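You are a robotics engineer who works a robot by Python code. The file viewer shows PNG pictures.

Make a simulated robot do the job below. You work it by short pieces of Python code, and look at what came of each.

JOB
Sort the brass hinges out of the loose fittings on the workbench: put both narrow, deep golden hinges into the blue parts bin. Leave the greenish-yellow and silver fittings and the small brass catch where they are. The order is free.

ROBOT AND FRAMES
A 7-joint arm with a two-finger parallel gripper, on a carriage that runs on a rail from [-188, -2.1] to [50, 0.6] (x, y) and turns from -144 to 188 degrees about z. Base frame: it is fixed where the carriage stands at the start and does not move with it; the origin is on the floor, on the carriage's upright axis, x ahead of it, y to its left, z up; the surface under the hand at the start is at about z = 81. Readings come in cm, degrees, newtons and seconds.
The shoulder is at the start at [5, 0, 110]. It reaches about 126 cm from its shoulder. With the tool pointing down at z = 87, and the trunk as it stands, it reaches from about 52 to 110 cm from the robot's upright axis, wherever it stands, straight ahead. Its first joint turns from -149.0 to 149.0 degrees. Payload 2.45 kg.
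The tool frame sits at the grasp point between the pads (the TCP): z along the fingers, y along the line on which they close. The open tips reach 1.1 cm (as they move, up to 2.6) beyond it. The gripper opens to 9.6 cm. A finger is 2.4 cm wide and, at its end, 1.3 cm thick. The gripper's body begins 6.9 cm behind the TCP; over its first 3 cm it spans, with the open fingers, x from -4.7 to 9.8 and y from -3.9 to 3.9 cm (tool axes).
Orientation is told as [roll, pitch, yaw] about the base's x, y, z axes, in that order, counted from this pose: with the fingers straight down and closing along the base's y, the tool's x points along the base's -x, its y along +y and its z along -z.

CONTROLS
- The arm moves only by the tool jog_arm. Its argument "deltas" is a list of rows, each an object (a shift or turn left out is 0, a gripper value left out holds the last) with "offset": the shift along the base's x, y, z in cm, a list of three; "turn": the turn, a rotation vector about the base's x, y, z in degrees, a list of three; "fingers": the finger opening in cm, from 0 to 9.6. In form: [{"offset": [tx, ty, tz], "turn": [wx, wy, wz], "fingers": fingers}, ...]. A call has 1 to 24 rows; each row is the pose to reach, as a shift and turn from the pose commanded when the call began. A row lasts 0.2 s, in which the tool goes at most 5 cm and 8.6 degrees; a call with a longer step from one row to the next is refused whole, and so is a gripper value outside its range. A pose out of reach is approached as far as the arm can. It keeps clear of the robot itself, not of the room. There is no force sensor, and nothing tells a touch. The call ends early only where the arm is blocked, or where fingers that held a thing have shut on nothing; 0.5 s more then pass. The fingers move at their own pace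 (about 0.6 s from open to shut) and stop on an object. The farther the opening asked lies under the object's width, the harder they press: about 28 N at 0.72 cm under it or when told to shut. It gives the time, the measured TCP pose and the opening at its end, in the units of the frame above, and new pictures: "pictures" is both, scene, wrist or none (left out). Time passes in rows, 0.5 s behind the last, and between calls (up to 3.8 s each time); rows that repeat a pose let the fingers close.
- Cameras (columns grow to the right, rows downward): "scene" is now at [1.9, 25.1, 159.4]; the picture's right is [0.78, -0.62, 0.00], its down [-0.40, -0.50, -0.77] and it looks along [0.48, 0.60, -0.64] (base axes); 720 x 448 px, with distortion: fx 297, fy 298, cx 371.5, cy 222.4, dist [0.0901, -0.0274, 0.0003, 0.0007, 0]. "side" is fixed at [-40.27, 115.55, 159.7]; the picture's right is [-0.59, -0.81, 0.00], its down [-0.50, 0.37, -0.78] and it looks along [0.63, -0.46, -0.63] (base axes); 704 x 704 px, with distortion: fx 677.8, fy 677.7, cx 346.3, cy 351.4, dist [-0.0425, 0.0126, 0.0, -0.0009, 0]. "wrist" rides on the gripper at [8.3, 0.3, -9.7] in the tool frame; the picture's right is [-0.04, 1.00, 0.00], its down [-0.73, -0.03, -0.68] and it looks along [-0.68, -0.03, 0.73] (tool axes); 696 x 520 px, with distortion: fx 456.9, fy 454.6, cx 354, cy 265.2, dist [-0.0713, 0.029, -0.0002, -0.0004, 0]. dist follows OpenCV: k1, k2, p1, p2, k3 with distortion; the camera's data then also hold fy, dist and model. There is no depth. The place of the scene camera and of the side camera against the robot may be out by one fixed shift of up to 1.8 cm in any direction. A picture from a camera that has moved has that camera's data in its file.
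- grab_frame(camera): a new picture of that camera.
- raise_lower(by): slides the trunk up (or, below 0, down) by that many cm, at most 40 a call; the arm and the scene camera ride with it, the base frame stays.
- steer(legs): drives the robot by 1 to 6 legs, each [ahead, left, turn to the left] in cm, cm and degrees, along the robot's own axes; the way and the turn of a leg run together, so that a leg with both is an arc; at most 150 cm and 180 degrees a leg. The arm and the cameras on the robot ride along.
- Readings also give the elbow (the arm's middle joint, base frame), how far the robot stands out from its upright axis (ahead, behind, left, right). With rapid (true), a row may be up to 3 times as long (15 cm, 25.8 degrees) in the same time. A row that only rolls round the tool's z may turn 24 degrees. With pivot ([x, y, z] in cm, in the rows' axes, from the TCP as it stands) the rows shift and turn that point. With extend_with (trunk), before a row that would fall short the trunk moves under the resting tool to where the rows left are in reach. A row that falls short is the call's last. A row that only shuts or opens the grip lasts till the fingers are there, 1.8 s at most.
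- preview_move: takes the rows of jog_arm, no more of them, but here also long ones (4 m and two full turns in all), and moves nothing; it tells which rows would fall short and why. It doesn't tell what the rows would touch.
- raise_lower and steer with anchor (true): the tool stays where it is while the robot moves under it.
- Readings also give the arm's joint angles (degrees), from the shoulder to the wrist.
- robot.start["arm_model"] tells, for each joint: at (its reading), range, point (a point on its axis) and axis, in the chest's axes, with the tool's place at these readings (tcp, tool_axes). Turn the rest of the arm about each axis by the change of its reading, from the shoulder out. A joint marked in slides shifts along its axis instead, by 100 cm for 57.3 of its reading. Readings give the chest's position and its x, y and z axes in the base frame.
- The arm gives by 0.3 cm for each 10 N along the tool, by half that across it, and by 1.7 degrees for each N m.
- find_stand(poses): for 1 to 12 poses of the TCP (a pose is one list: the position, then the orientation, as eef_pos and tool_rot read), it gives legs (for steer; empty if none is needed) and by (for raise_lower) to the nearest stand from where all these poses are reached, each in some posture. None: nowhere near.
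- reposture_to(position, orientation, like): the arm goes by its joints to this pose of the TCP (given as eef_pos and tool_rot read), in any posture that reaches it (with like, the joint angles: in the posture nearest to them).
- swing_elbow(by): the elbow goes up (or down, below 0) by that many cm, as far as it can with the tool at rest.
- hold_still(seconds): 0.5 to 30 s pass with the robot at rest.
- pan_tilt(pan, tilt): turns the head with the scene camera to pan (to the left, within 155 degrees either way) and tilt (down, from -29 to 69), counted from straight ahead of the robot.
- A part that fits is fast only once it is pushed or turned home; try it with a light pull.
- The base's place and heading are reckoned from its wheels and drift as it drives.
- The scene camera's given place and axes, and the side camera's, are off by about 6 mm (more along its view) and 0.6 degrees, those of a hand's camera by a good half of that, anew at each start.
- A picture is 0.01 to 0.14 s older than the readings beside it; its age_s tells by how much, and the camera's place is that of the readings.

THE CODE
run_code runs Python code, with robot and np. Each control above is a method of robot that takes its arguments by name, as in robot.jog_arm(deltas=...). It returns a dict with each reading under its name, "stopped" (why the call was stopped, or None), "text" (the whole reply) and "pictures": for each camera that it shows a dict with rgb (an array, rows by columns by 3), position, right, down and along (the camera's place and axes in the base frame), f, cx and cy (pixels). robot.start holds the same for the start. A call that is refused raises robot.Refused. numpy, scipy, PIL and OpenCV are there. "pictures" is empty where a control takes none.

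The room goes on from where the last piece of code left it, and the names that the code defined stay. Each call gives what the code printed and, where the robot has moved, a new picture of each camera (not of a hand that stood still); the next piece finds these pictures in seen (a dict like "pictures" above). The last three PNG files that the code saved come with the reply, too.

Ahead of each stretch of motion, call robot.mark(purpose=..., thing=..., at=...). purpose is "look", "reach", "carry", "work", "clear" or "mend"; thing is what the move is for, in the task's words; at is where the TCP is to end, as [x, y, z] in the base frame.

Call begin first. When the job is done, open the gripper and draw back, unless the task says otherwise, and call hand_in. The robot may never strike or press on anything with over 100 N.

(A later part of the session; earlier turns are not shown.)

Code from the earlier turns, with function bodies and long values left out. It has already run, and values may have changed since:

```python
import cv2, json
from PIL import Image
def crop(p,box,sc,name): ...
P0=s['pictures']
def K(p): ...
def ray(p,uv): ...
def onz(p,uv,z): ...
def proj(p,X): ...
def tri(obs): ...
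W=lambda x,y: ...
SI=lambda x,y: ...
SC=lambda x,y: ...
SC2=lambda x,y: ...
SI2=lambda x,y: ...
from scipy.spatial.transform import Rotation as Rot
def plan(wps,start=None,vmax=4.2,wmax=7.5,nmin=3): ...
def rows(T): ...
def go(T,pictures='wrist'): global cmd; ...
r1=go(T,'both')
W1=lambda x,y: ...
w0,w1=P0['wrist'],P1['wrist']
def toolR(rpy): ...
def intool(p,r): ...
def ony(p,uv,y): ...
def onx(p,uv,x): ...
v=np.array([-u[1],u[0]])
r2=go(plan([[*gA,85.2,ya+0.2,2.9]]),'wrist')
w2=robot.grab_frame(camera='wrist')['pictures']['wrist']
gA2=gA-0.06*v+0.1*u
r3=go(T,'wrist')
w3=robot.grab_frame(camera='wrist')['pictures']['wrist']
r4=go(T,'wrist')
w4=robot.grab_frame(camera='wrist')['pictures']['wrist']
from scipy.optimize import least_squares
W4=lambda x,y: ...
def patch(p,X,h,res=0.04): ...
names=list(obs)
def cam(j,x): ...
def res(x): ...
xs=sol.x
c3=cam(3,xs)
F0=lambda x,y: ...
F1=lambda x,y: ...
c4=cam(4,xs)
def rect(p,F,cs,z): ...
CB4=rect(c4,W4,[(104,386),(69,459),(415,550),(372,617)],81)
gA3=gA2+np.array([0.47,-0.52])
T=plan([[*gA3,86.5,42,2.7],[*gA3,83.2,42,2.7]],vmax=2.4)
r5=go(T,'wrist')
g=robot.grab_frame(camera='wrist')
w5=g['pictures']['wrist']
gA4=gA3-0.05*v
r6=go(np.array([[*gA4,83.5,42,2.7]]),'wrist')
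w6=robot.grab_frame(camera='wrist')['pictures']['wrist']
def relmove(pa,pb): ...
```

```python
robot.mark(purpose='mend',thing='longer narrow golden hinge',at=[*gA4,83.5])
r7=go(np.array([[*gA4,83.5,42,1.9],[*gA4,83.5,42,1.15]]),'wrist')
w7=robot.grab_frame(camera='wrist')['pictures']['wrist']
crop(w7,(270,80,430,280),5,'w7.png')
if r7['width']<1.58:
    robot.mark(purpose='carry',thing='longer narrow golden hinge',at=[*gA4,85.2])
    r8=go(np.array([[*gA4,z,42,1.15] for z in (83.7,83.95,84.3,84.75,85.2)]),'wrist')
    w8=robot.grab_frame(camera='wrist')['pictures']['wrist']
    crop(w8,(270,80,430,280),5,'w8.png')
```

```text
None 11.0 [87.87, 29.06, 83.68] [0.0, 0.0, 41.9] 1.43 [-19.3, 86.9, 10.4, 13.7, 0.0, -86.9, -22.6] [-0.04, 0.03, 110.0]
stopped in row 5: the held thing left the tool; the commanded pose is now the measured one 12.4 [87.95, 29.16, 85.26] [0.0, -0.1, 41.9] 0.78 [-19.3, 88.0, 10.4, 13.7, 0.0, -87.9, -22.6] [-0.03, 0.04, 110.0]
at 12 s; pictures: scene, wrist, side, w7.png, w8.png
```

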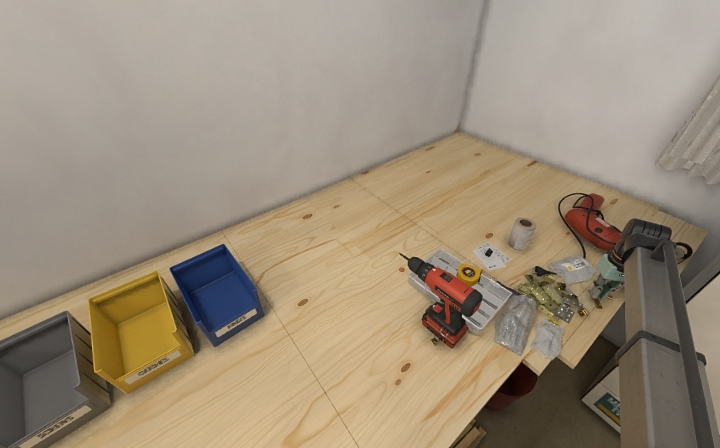

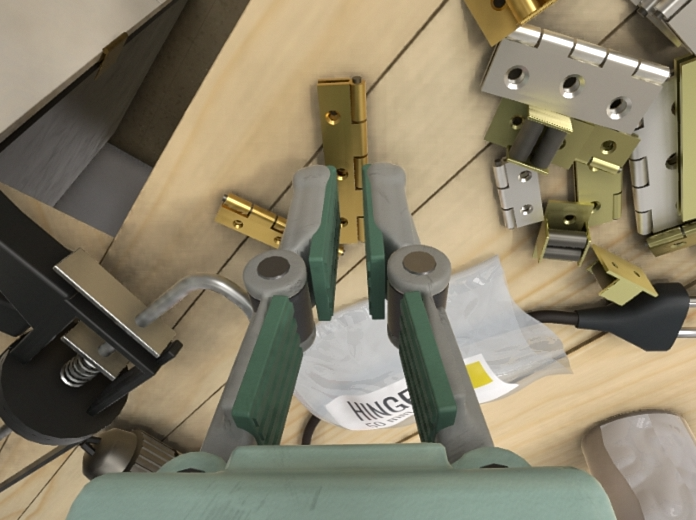

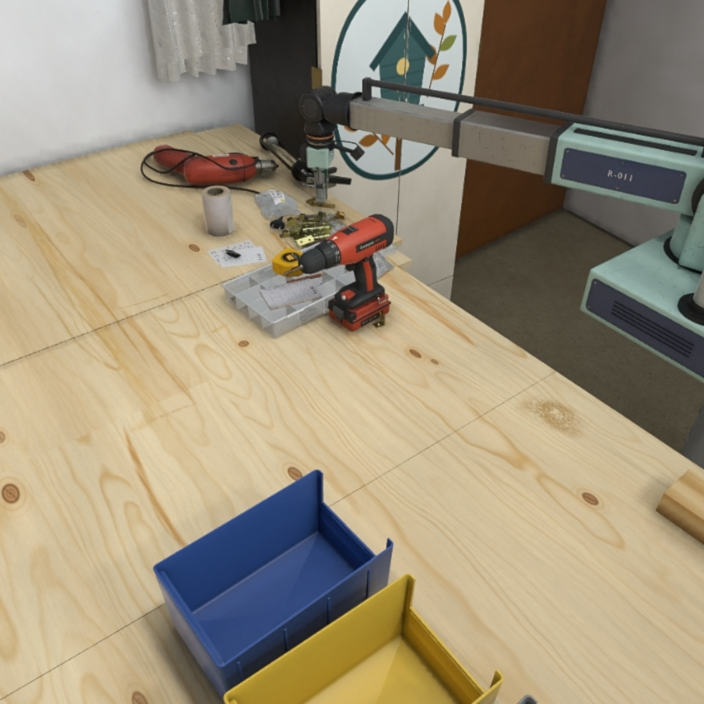

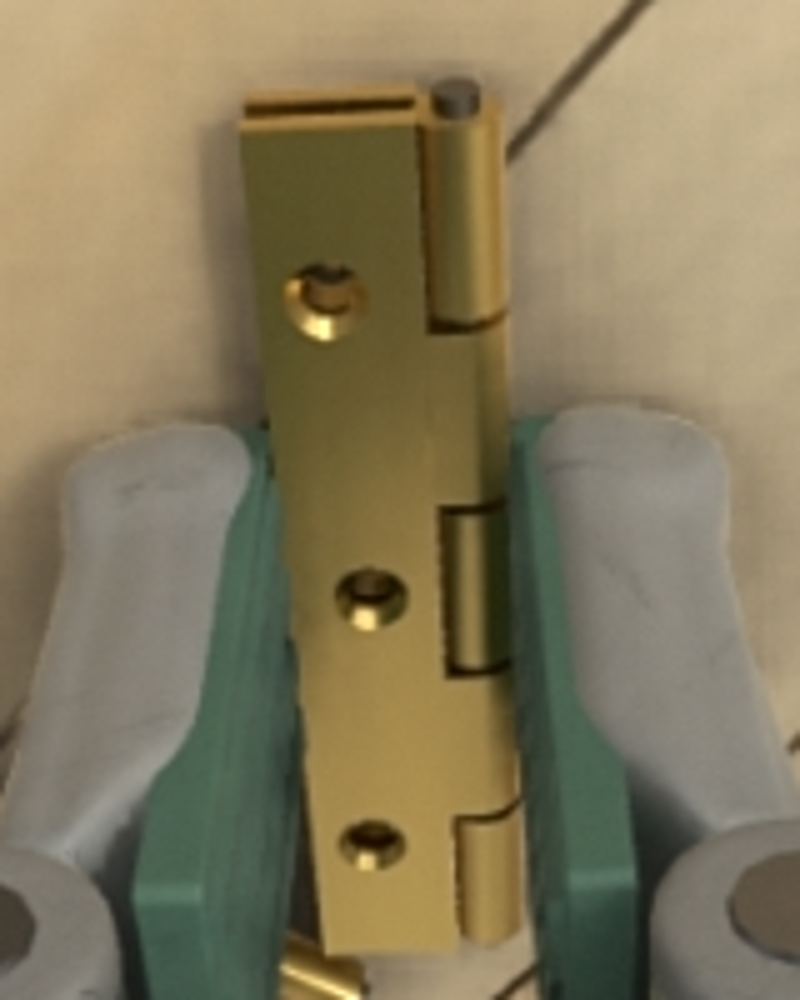

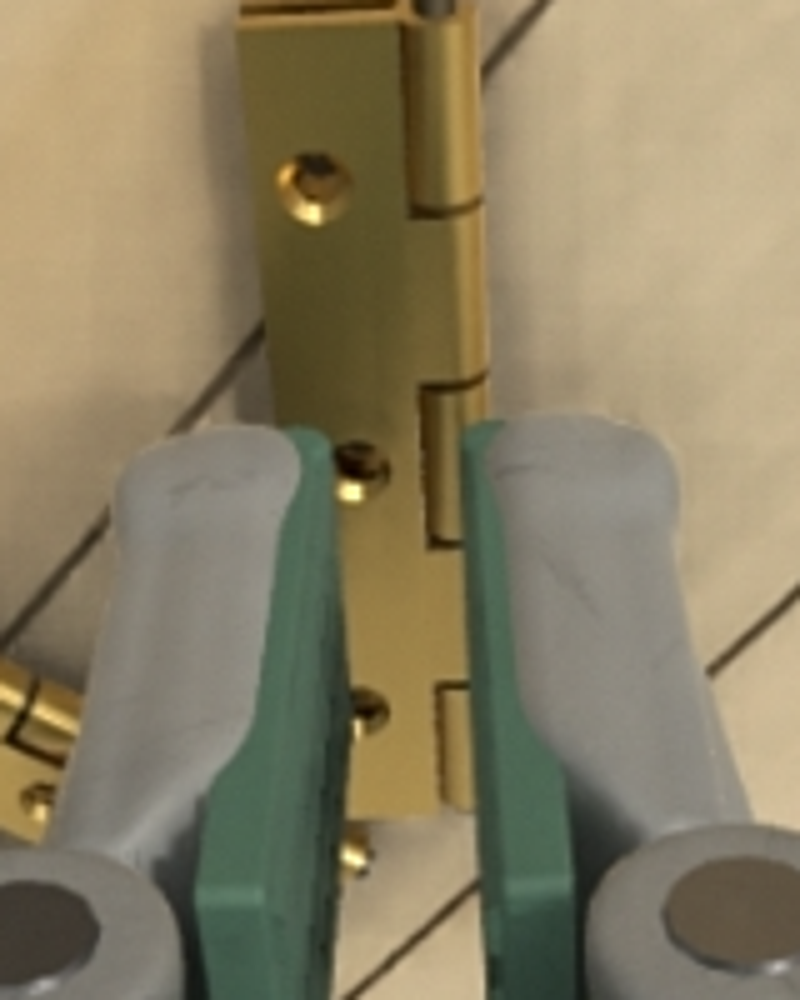

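```python
cmd=np.array([*r8['eef_pos'],r8['tool_rot'][2],1.15])
for w,r in zip([w0,w1,w2,w3,w4,w5,w6,w7,w8],[robot.start,r1,r2,r3,r4,r5,r6,r7,r8]): print(intool(w,r)['position'],w['position'])
def z(p,box,sc,g=0.7):
    a=p['rgb'][box[1]:box[3],box[0]:box[2]].astype(np.float32)/255
    a=cv2.resize(a,None,fx=sc,fy=sc,interpolation=cv2.INTER_LANCZOS4)
    return (np.clip(a,0,1)**g*255).astype(np.uint8)
Image.fromarray(np.hstack([z(w7,(305,155,345,235),14),z(w7,(355,155,395,235),14)])).save('a.png')
Image.fromarray(np.hstack([z(w6,(284,155,324,235),14),z(w6,(376,155,416,235),14)])).save('b.png')
Image.fromarray(np.hstack([z(P0['side'],(160,70,265,140),8,1),z(P0['scene'],(415,110,485,180),8,1)])).save('c.png')
print(relmove(w7,w8))
```

```text
[ 8.38  0.37 -9.55] [ 52.3   68.74 129.75]
[ 8.23  0.23 -9.59] [ 80.13  24.01 100.63]
[ 8.25  0.12 -9.75] [81.17 24.1  94.83]
[ 8.2   0.23 -9.52] [81.12 24.32 93.12]
[ 8.32  0.35 -9.59] [ 80.76  24.75 101.64]
[ 8.15  0.22 -9.73] [81.64 23.78 93.38]
[ 8.15  0.22 -9.73] [81.66 23.78 93.4 ]
[ 8.16  0.22 -9.72] [81.65 23.77 93.4 ]
[ 8.2   0.26 -9.62] [81.66 23.86 94.87]
[-0.34 -0.03  1.45  0.36 -1.25 -0.23]
at 12 s; pictures: a.png, b.png, c.png
```

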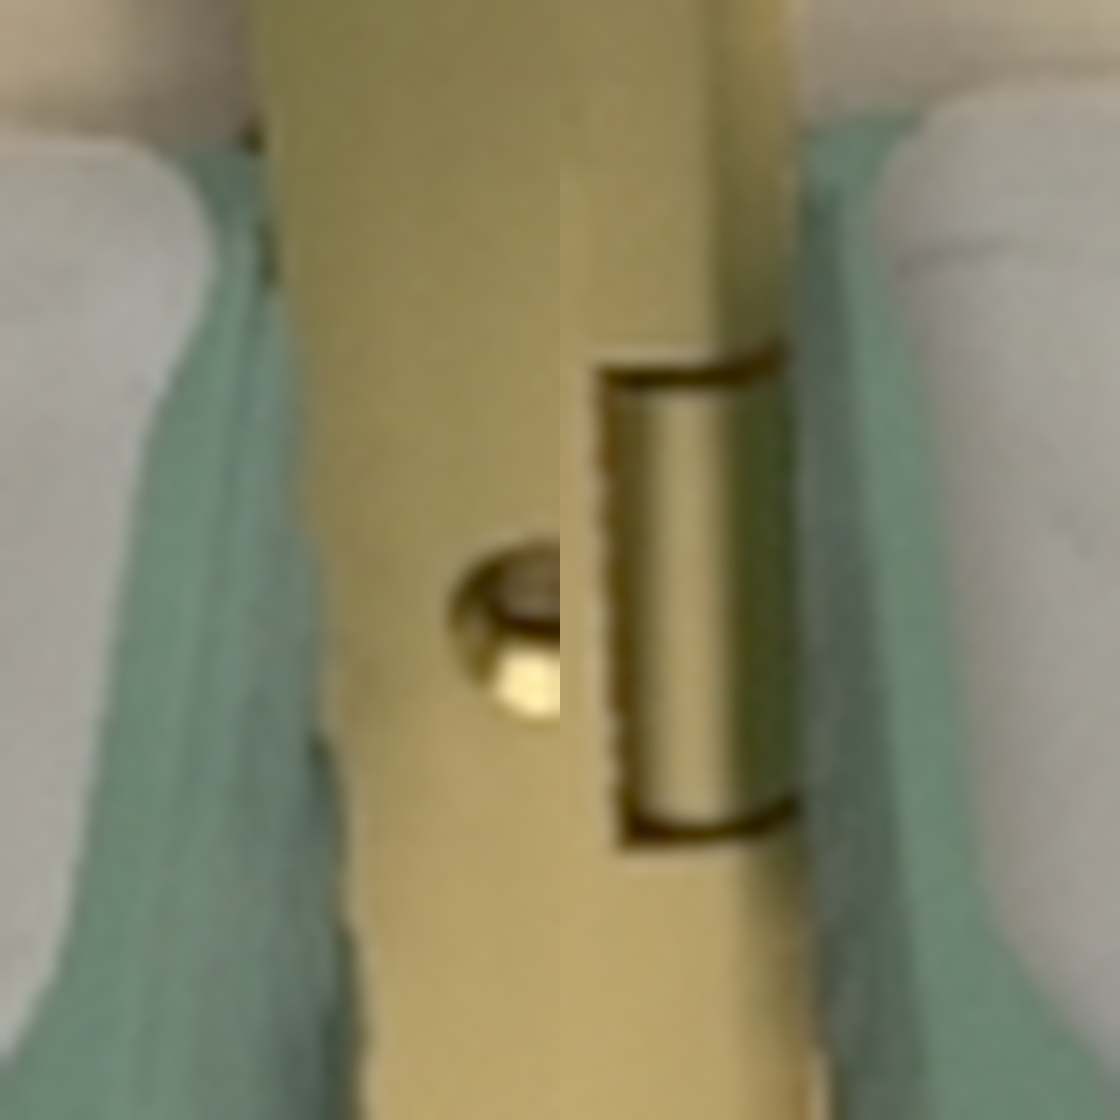

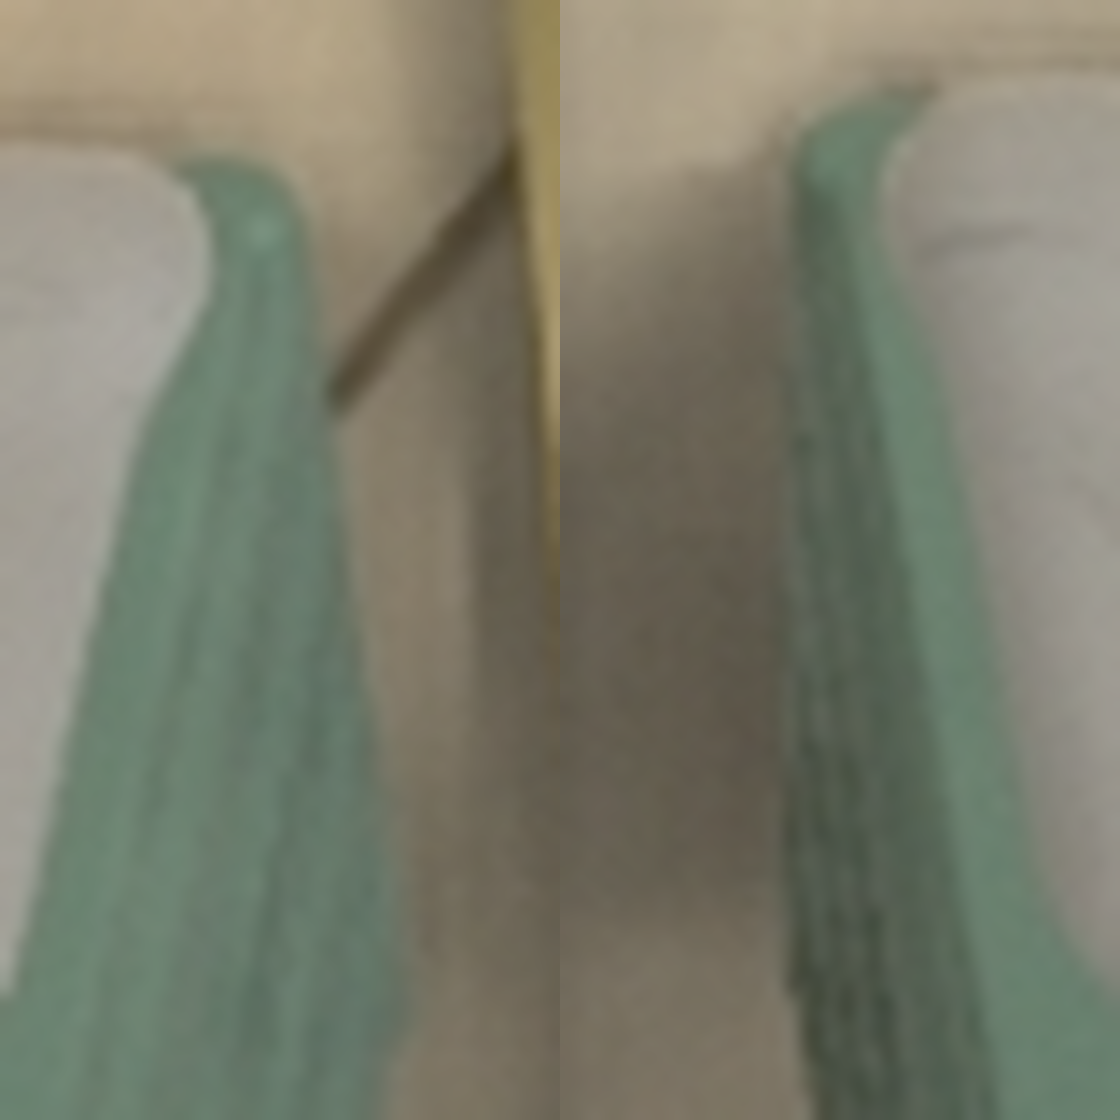

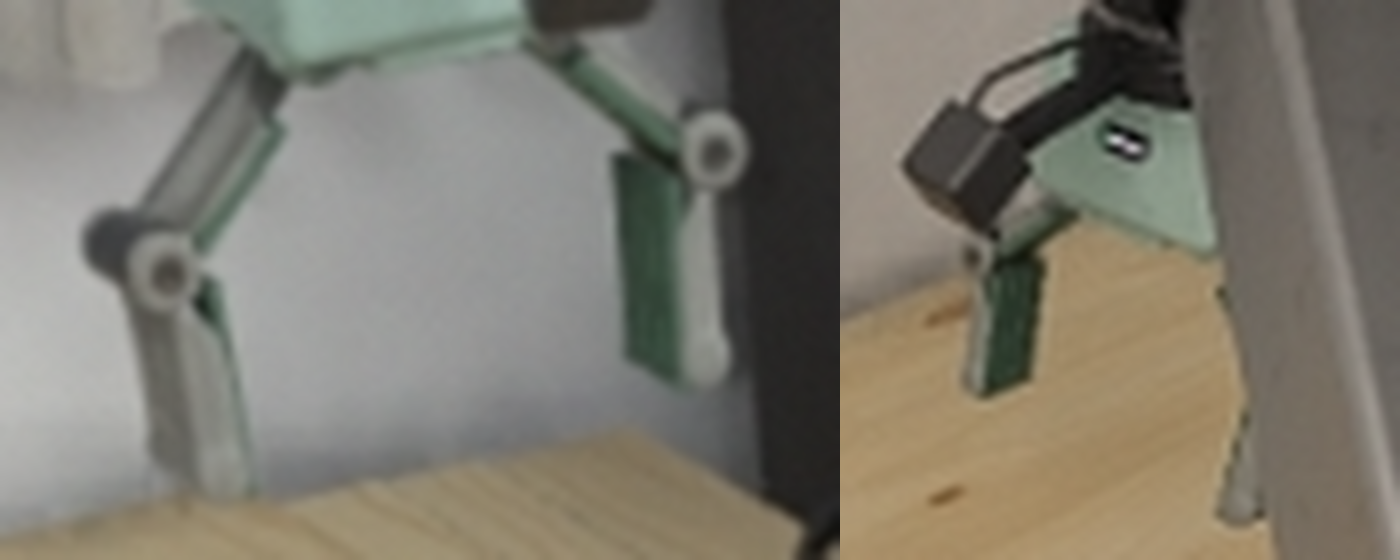

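```python
from PIL import ImageDraw
def ortho(p,z=80.55,x0=78,x1=102,y0=16,y1=38,s=45):
    xx,yy=np.meshgrid(np.arange(x0,x1,1/s),np.arange(y1,y0,-1/s))
    uv=proj(p,np.c_[xx.ravel(),yy.ravel(),np.full(xx.size,z)]).reshape(*xx.shape,2).astype(np.float32)
    im=Image.fromarray(cv2.remap(p['rgb'],uv[...,0],uv[...,1],cv2.INTER_CUBIC));d=ImageDraw.Draw(im)
    for x in range(x0,x1,2):
        d.text(((x-x0)*s+2,2),str(x),fill='red')
        for y in range(y0,y1,2):
            a,b=(x-x0)*s,(y1-y)*s;d.line([a-4,b,a+4,b],fill='red');d.line([a,b-4,a,b+4],fill='red')
    for y in range(y0,y1,2):d.text((6,(y1-y)*s),str(y),fill='red')
    return im
def corr(p):
    q=dict(p);R=np.array([p['right'],p['down'],p['along']]).T;e=xs[:6]
    q['position']=p['position']+R@e[:3];q['right'],q['down'],q['along']=(R@Rot.from_rotvec(np.radians(e[3:])).as_matrix()).T
    return q
ortho(cam(1,xs)).save('o1.png');ortho(corr(w8)).save('o8.png')
ortho(cam(0,xs),x0=64,x1=112,y0=4,y1=44,s=22).save('o0.png')
W8=lambda x,y:(270+x/5-.5,80+y/5-.5)
CA8=rect(corr(w8),W8,[(236,27),(478,20),(300,822),(483,812)],81)
CA7=rect(corr(w7),W8,[(240,130),(505,122),(327,953),(523,942)],81)
```

```text
[88.52 28.99 81.  ] yaw 40.8 L 6.37 W 1.48 1.46
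 [88.38 29.07 81.  ] yaw 42.2 L 6.39 W 1.49 1.47
at 12 s; pictures: o1.png, o8.png, o0.png
```

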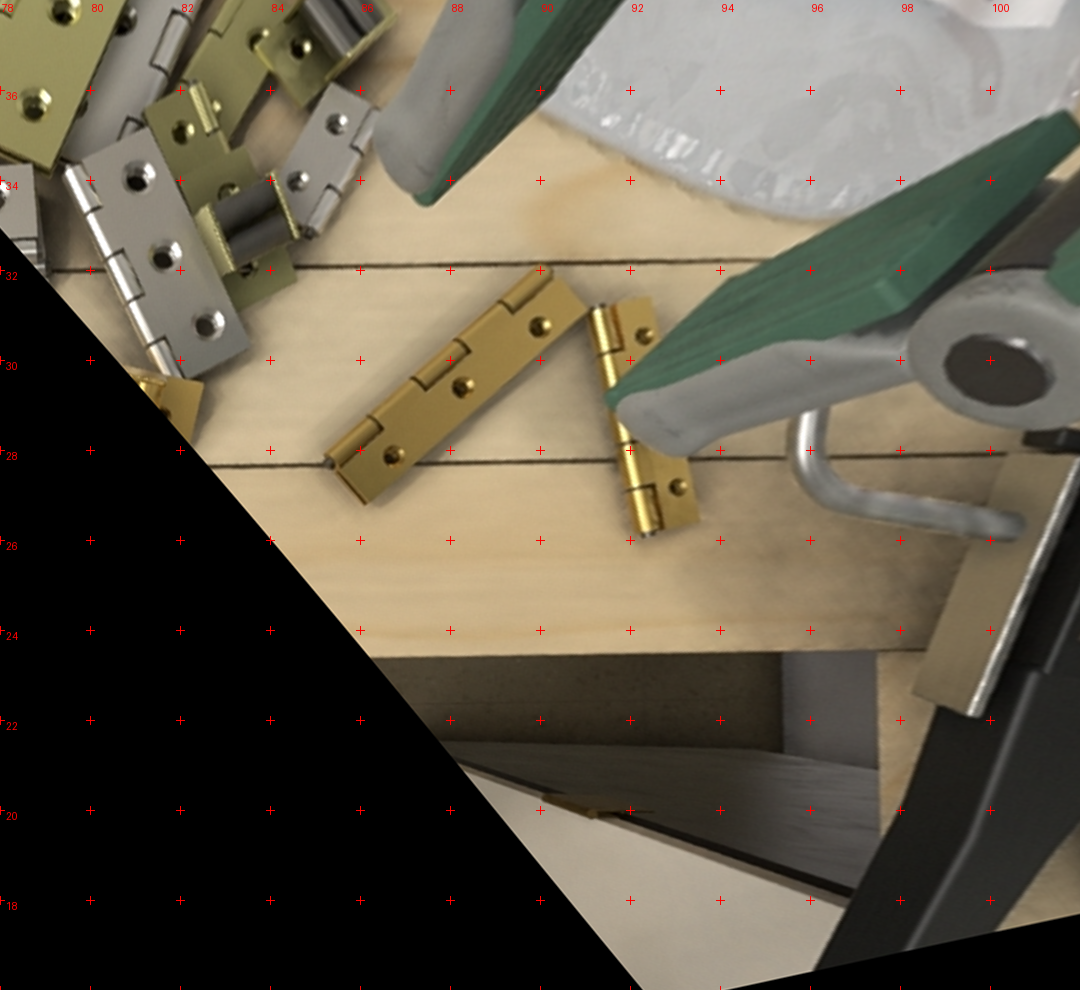

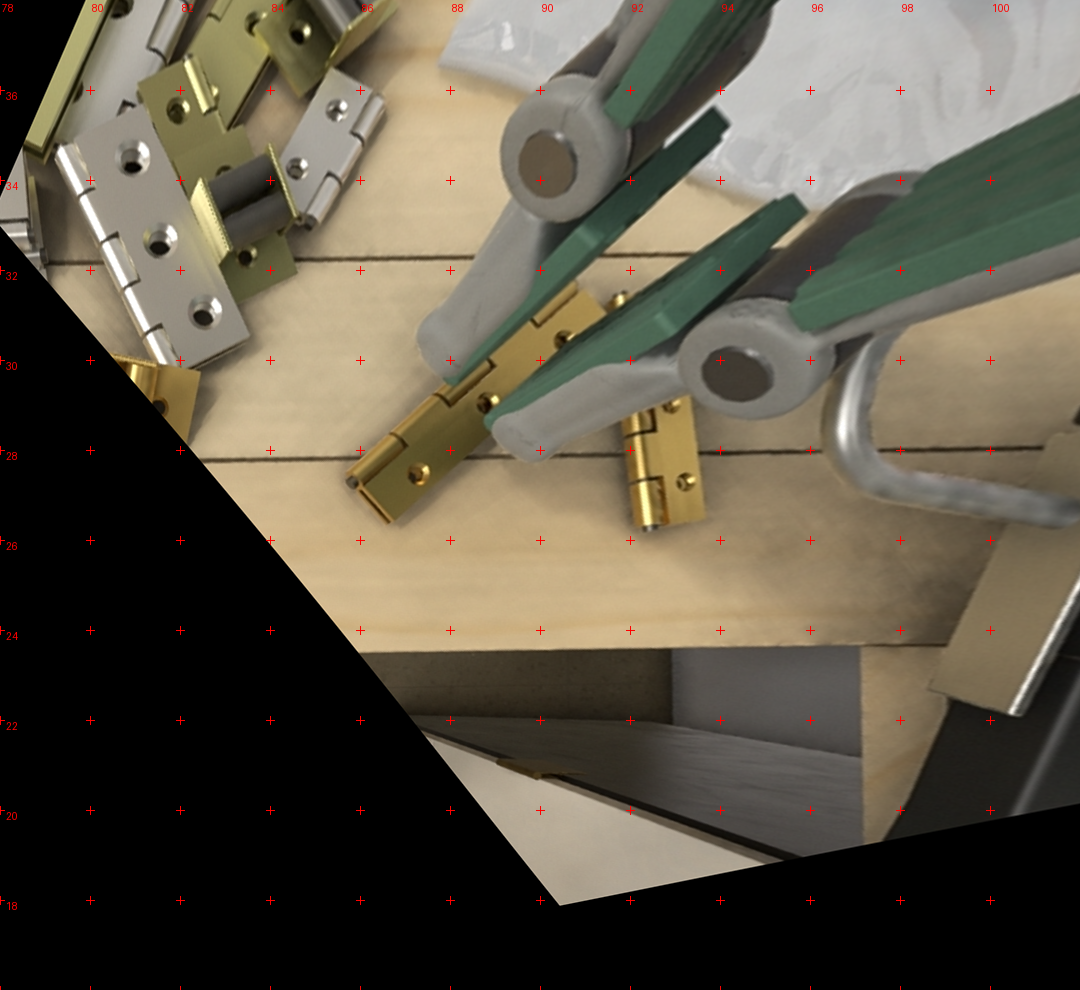

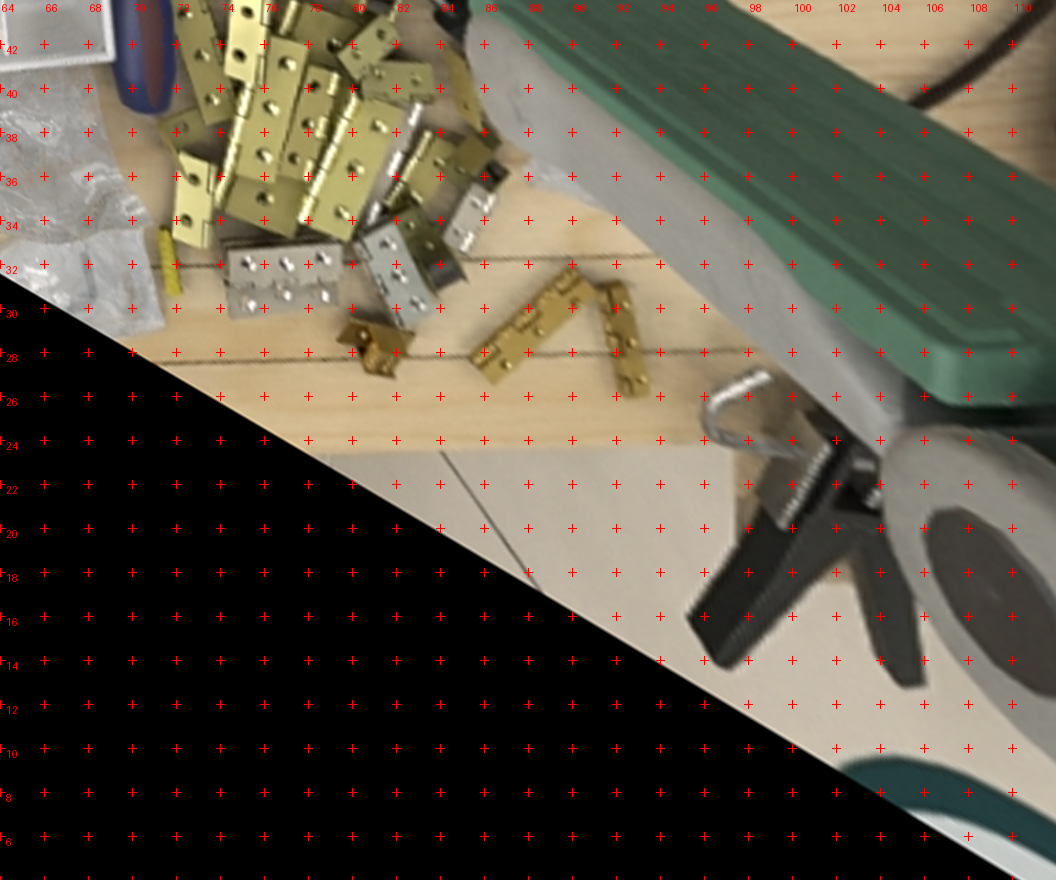

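```python
def uv_(y): a=np.radians(y);return np.array([np.cos(a),np.sin(a)]),np.array([-np.sin(a),np.cos(a)])
u,v=uv_(41.9)
g5=cmd[:2]-2.4*u-0.16*v
robot.mark(purpose='mend',thing='longer narrow golden hinge',at=[*g5,83.66])
p0=cmd[:2].copy()
T=np.array([[*(p0+(g5-p0)*t),zz,41.6,2.6] for t,zz in [(0.25,85.26),(0.65,85.1),(0.93,84.6),(1,84.0),(1,83.66)]])
r9=go(T,'wrist');w9=robot.grab_frame(camera='wrist')['pictures']['wrist']
crop(w9,(200,80,520,360),3.4,'w.png')
```

```text
None 13.8 [86.38, 27.48, 83.61] [0.0, 0.0, 41.9] 2.61 [-18.6, 86.9, 9.8, 13.1, 0.0, -86.8, -23.3] [-0.03, 0.04, 110.0]
at 14 s; pictures: scene, wrist, side, w.png
```

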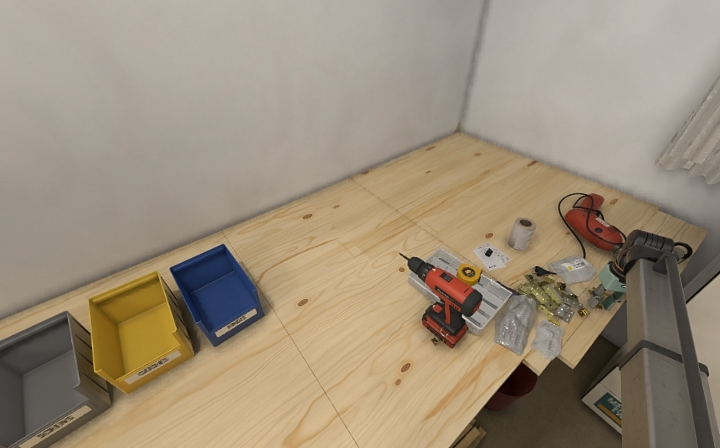

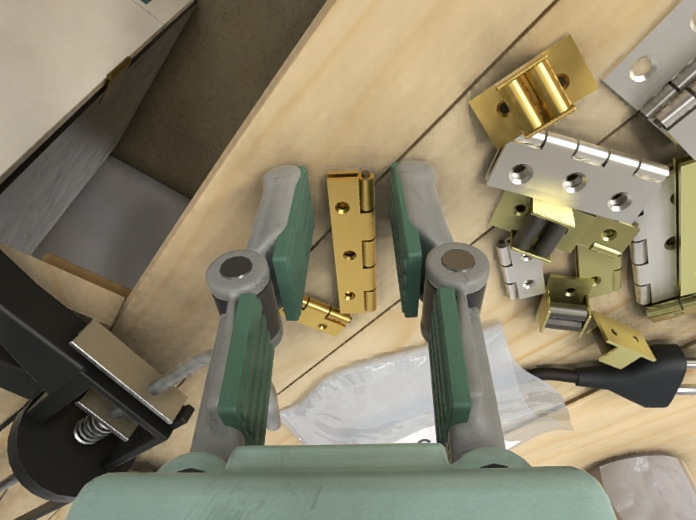

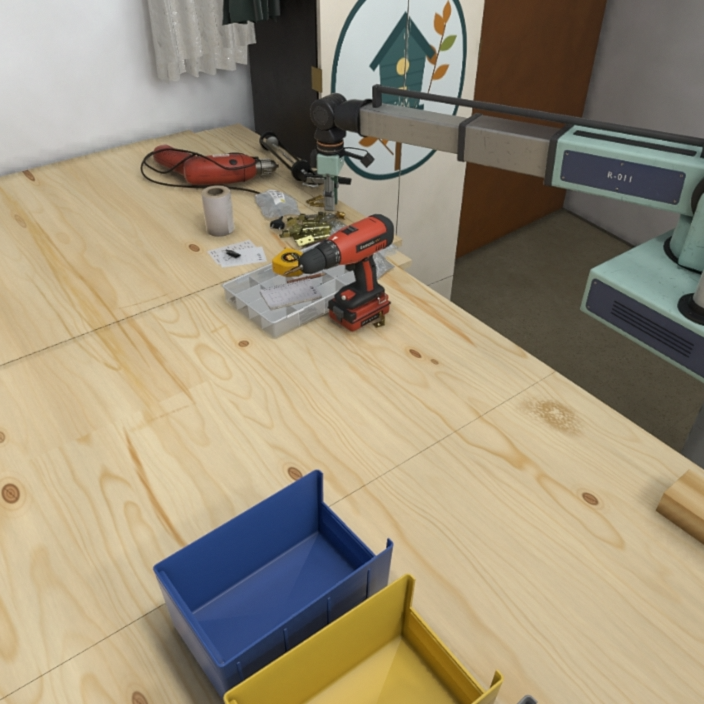

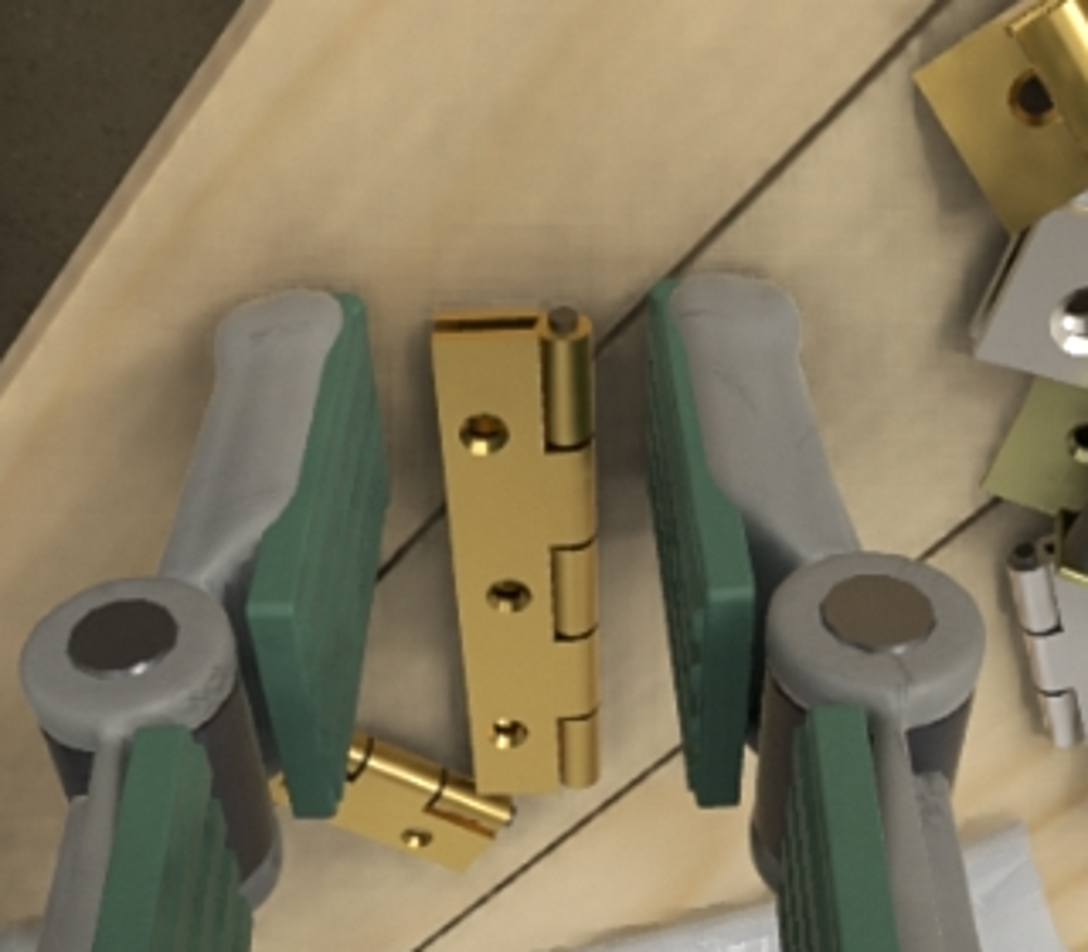

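```python
XB=dict(zip(names,xs[36:].reshape(-1,3)))
def gripmask(p):
    m=np.ones(p['rgb'].shape[:2],np.uint8)
    cv2.fillPoly(m,[np.array([(250,150),(450,150),(505,250),(530,440),(640,440),(640,520),(50,520),(50,450),(170,440),(190,260)])],0)
    return m
def locate(p,ref,Xs,h=0.6):
    q=corr(p)
    for it in range(2):
        A=[];Bq=[];m=gripmask(p);mr=gripmask(ref)
        for X in Xs:
            a=proj(q,X)[0];b=proj(ref,X)[0]
            if not all(20<t[0]<676 and 20<t[1]<500 and m[int(t[1]),int(t[0])] for t in(a,b)):continue
            c=cv2.matchTemplate(cv2.cvtColor(patch(q,X,h+0.6),7),cv2.cvtColor(patch(ref,X,h),7),cv2.TM_CCOEFF_NORMED)
            _,mx,_,(a,b)=cv2.minMaxLoc(c)
            if mx>0.85 and 0<a<30 and 0<b<30:
                da=(c[b,a-1]-c[b,a+1])/2/(c[b,a-1]-2*mx+c[b,a+1]);db=(c[b-1,a]-c[b+1,a])/2/(c[b-1,a]-2*mx+c[b+1,a])
                A.append(X);Bq.append(proj(q,X+[(a+da-15)*.04,(b+db-15)*.04,0])[0])
        A=np.array(A);Bq=np.array(Bq);q0=corr(p);R=np.array([q0['right'],q0['down'],q0['along']]).T
        def mk(x):
            t=dict(q0);t['position']=q0['position']+x[:3];t['right'],t['down'],t['along']=(Rot.from_rotvec(np.radians(x[3:])).as_matrix()@R).T;return t
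        so=least_squares(lambda x:np.r_[((proj(mk(x),A)-Bq)/0.5).ravel(),x[3:]/0.1],np.zeros(6),loss='soft_l1');q=mk(so.x)
    print(len(A),q['position'],so.x,np.median(np.abs(so.fun)).round(2));return q
Xs=[XB[n] for n in names if n[0] not in 'AB']
c2=cam(2,xs)
L={k:locate(w,c2,Xs) for k,w in dict(w3=w3,w5=w5,w7=w7,w8=w8,w9=w9).items()}
c9=L['w9'];c1=cam(1,xs);c0=cam(0,xs)
print('hook end',tri([(c0,W(436,922)),(c4,W4(195,832))]))
print('hook bend',tri([(c0,W(335,878)),(c4,W4(75,602))]))
ortho(c9).save('o9.png');ortho(c4,z=83.8).save('o4.png');ortho(c0,z=83.8).save('o0.png')
```

```text
16 [81.13 24.27 93.19] [-0.04 -0.04  0.07  0.01  0.05 -0.09] 0.13
15 [81.74 23.74 93.18] [ 0.05 -0.02 -0.2   0.01  0.04 -0.06] 0.19
15 [81.75 23.73 93.2 ] [ 0.05 -0.02 -0.2   0.01  0.04 -0.05] 0.14
17 [81.73 23.73 94.8 ] [ 0.02 -0.12 -0.07 -0.07  0.02 -0.01] 0.16
12 [80.07 22.03 93.21] [ 0.08 -0.04 -0.1   0.02  0.05 -0.11] 0.42
hook end (array([95.12, 30.3 , 84.42]), [0.08, 0.08])
hook bend (array([93.59, 27.22, 83.59]), [0.14, 0.14])
at 14 s; pictures: o9.png, o4.png, o0.png
```

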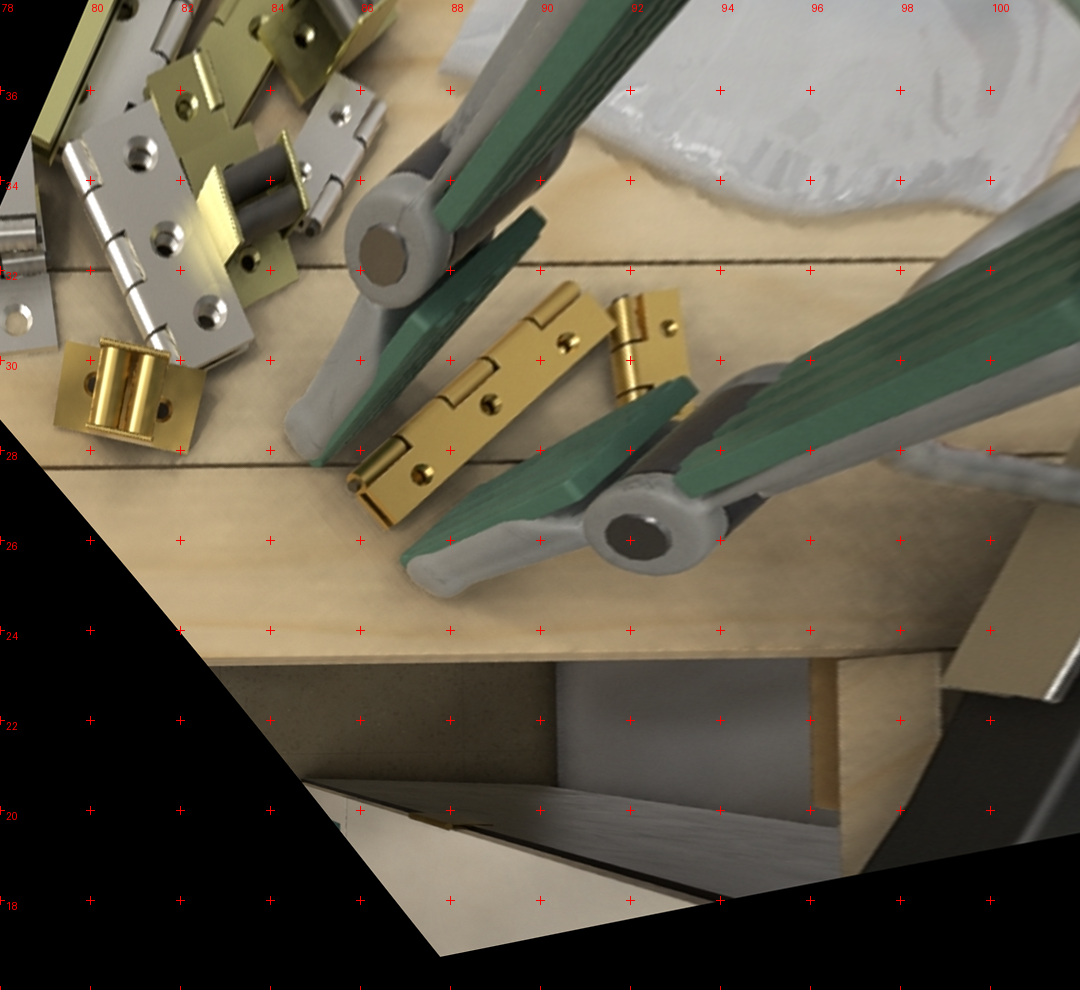

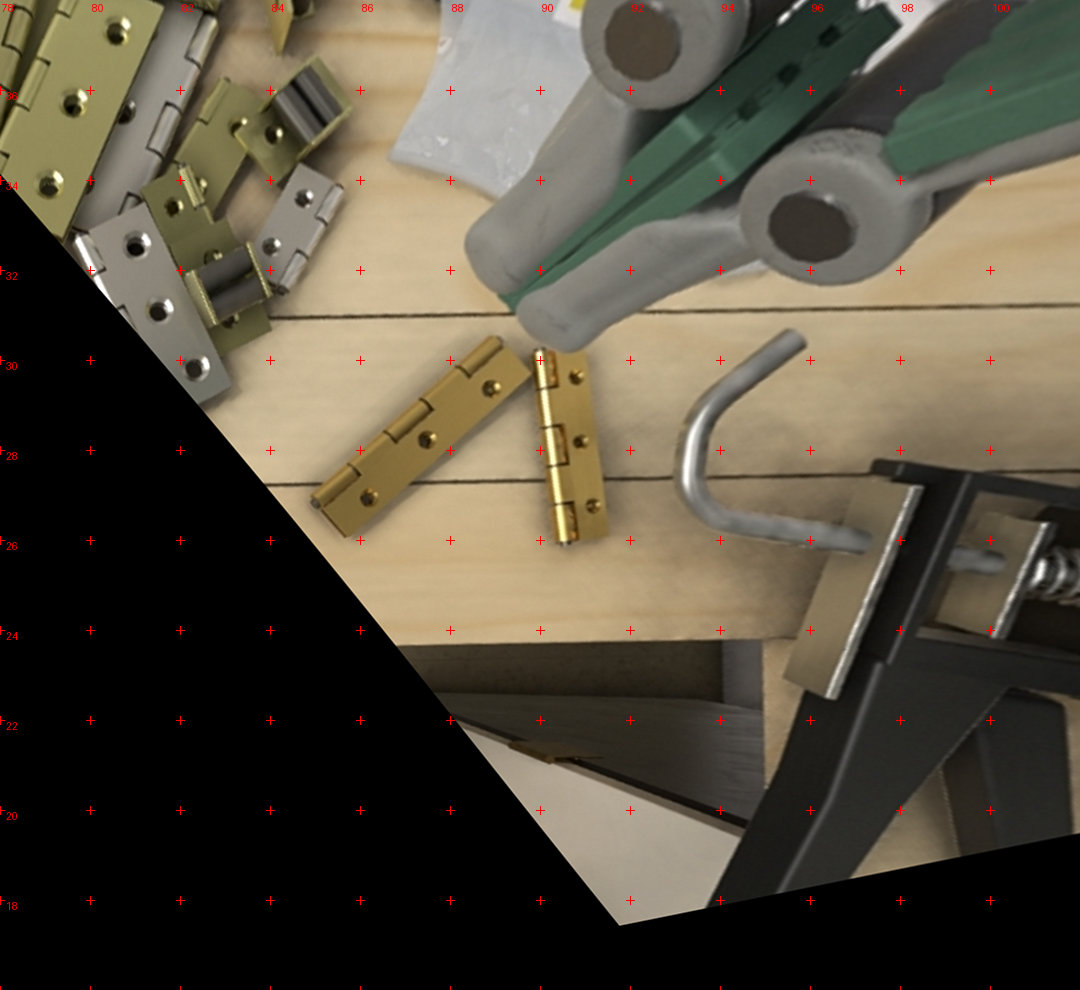

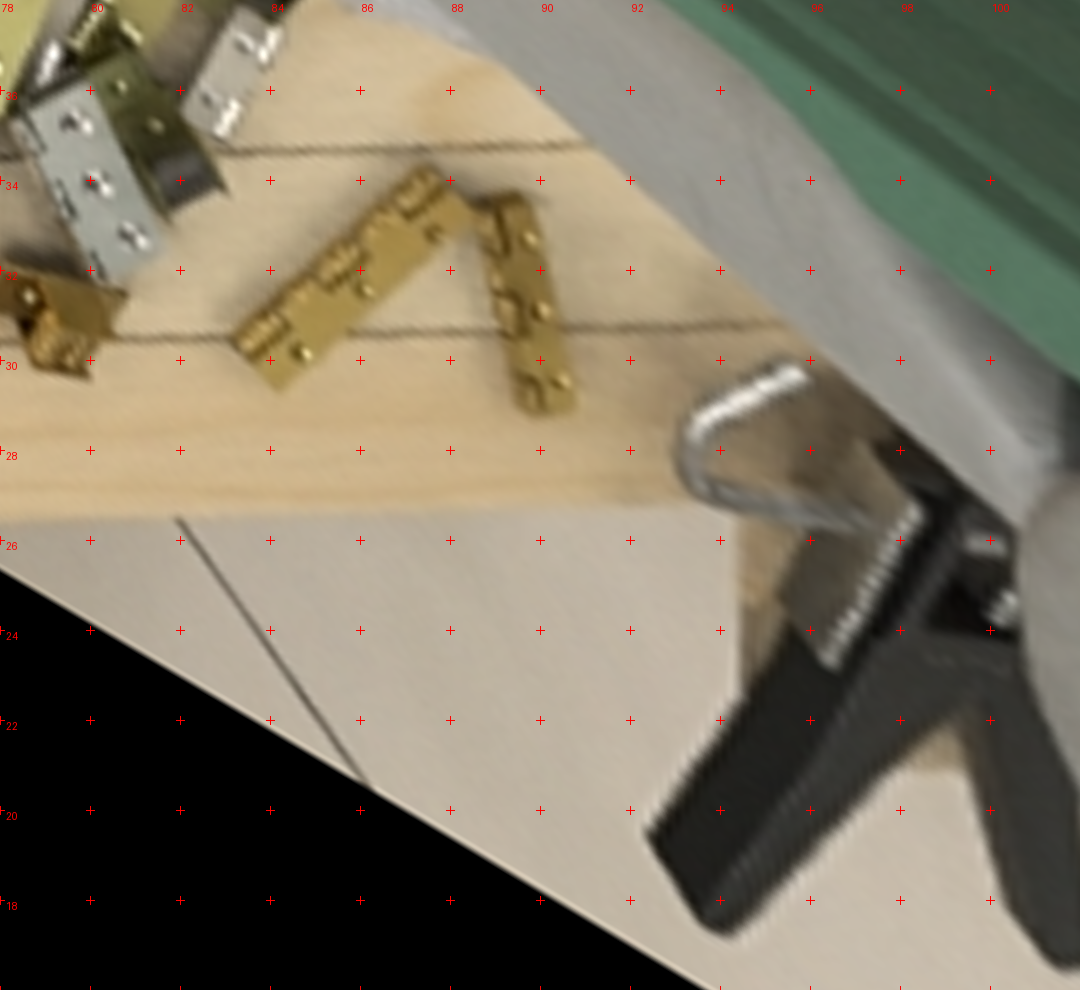

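```python
robot.mark(purpose='mend',thing='longer narrow golden hinge',at=[85.6,21.9,83.66])
T=plan([[85.55,26.65,83.66,43,1.15],[85.3,25,83.66,68,1.15],[85.6,23.2,83.66,89,1.15],[85.6,21.9,83.66,91,1.15]],start=[*g5,83.66,41.6,1.15],vmax=0.8,wmax=6)
T=np.vstack([[*g5,83.66,41.6,1.15],T]);print(len(T))
r10=go(T,'wrist');w10=robot.grab_frame(camera='wrist')['pictures']['wrist']
crop(w10,(200,80,520,360),3.4,'w.png')
```

```text
15
None 17.8 [85.53, 21.82, 83.61] [-0.2, -0.1, 91.1] 1.43 [-15.1, 86.8, 9.2, 12.3, 0.2, -86.7, -76.0] [-0.0, 0.06, 109.85]
at 18 s; pictures: scene, wrist, side, w.png
```

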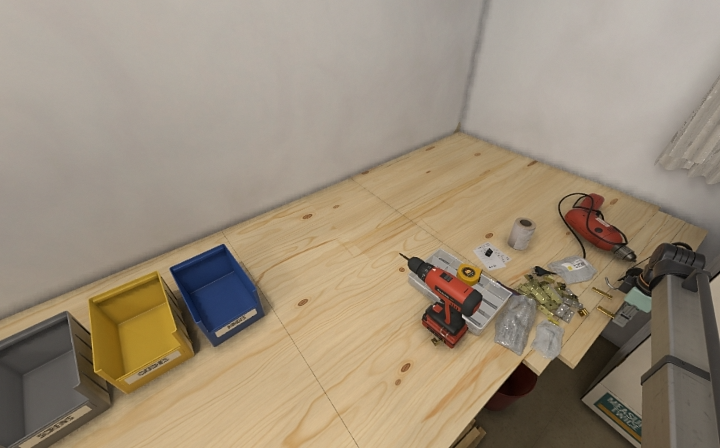

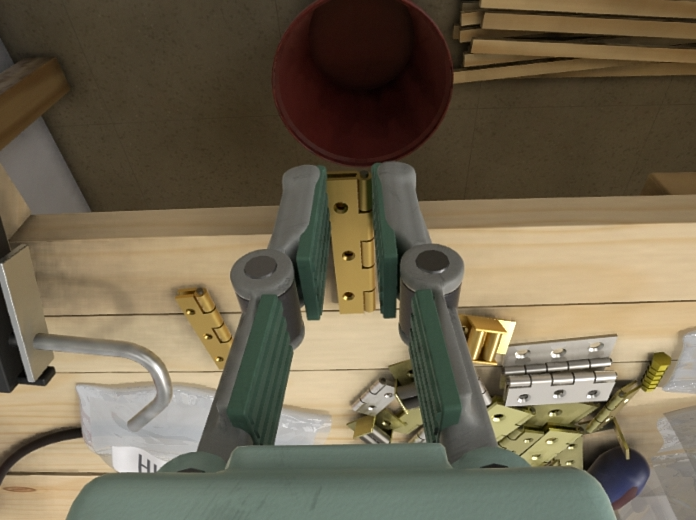

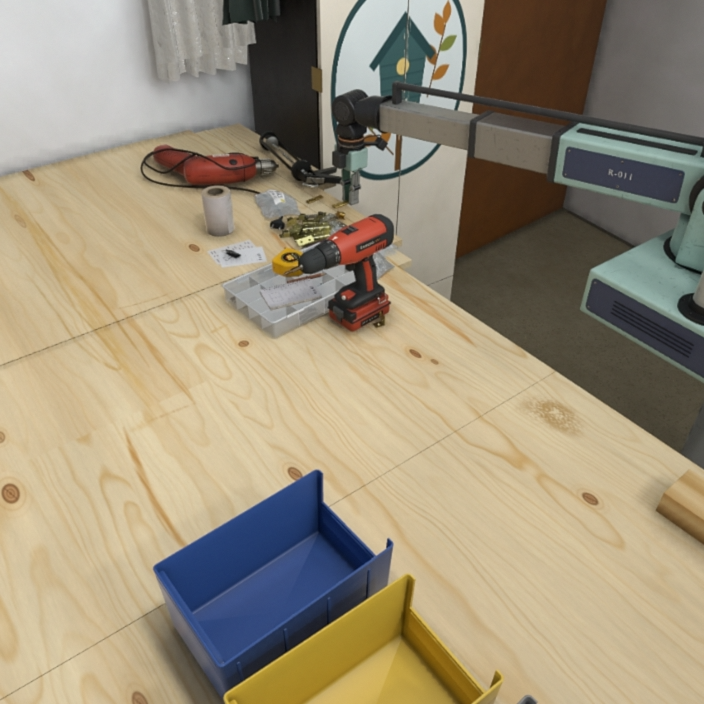

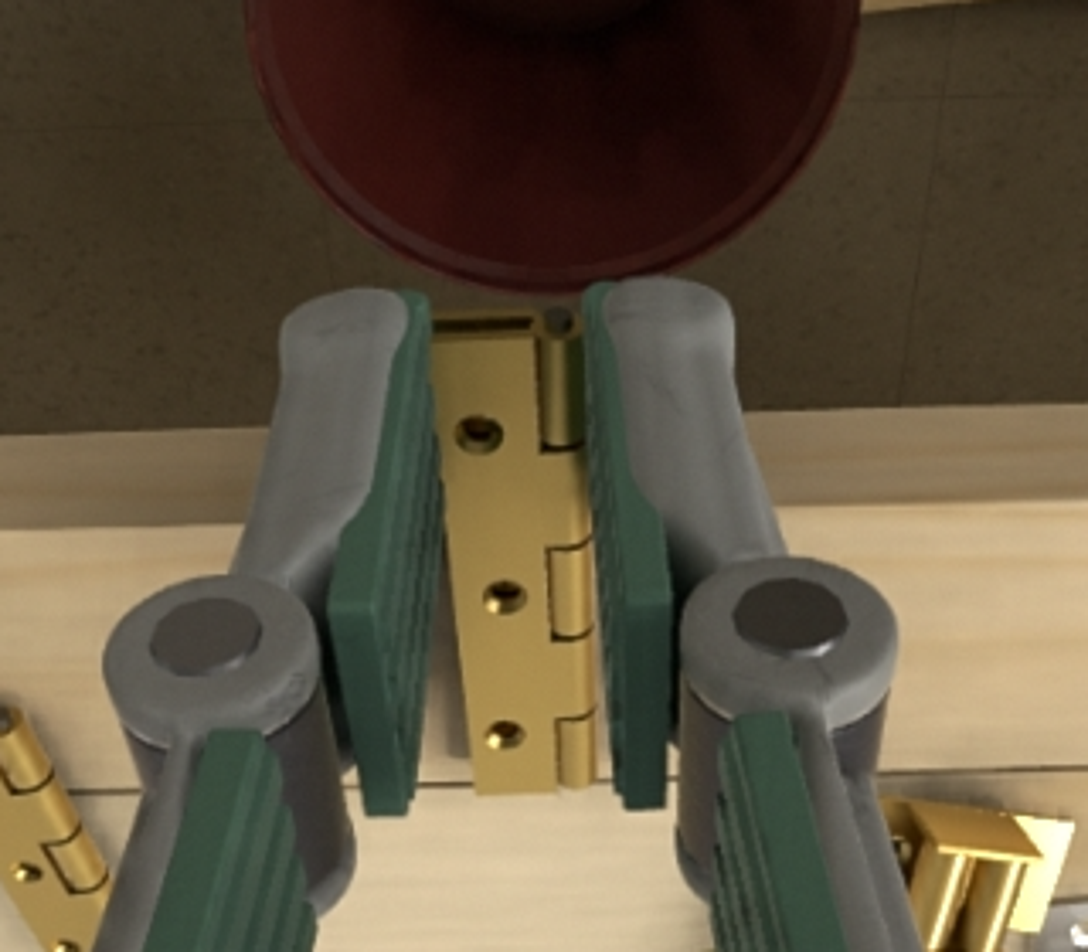

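```python
robot.mark(purpose='mend',thing='longer narrow golden hinge',at=[85.6,22.0,82.65])
ra=go(np.array([[85.6,21.9,83.66,91,2.2]]),None)
T=np.array([[85.6,21.95,83.1,91,2.2],[85.6,22.0,82.65,91,2.2]])
r11=go(T,'wrist');w11=robot.grab_frame(camera='wrist')['pictures']['wrist']
crop(w11,(200,80,520,360),3.4,'w.png')
```

```text
None 18.4 [85.5, 21.8, 83.61] [-0.2, -0.1, 91.1] 2.18 [-15.1, 86.8, 9.2, 12.3, 0.2, -86.7, -76.0] [-0.0, 0.06, 109.85]
None 19.3 [85.69, 22.01, 82.58] [-0.2, -0.1, 91.1] 2.18 [-15.2, 86.1, 9.3, 12.4, 0.2, -86.0, -75.9] [-0.0, 0.06, 109.85]
at 19 s; pictures: scene, wrist, side, w.png
```

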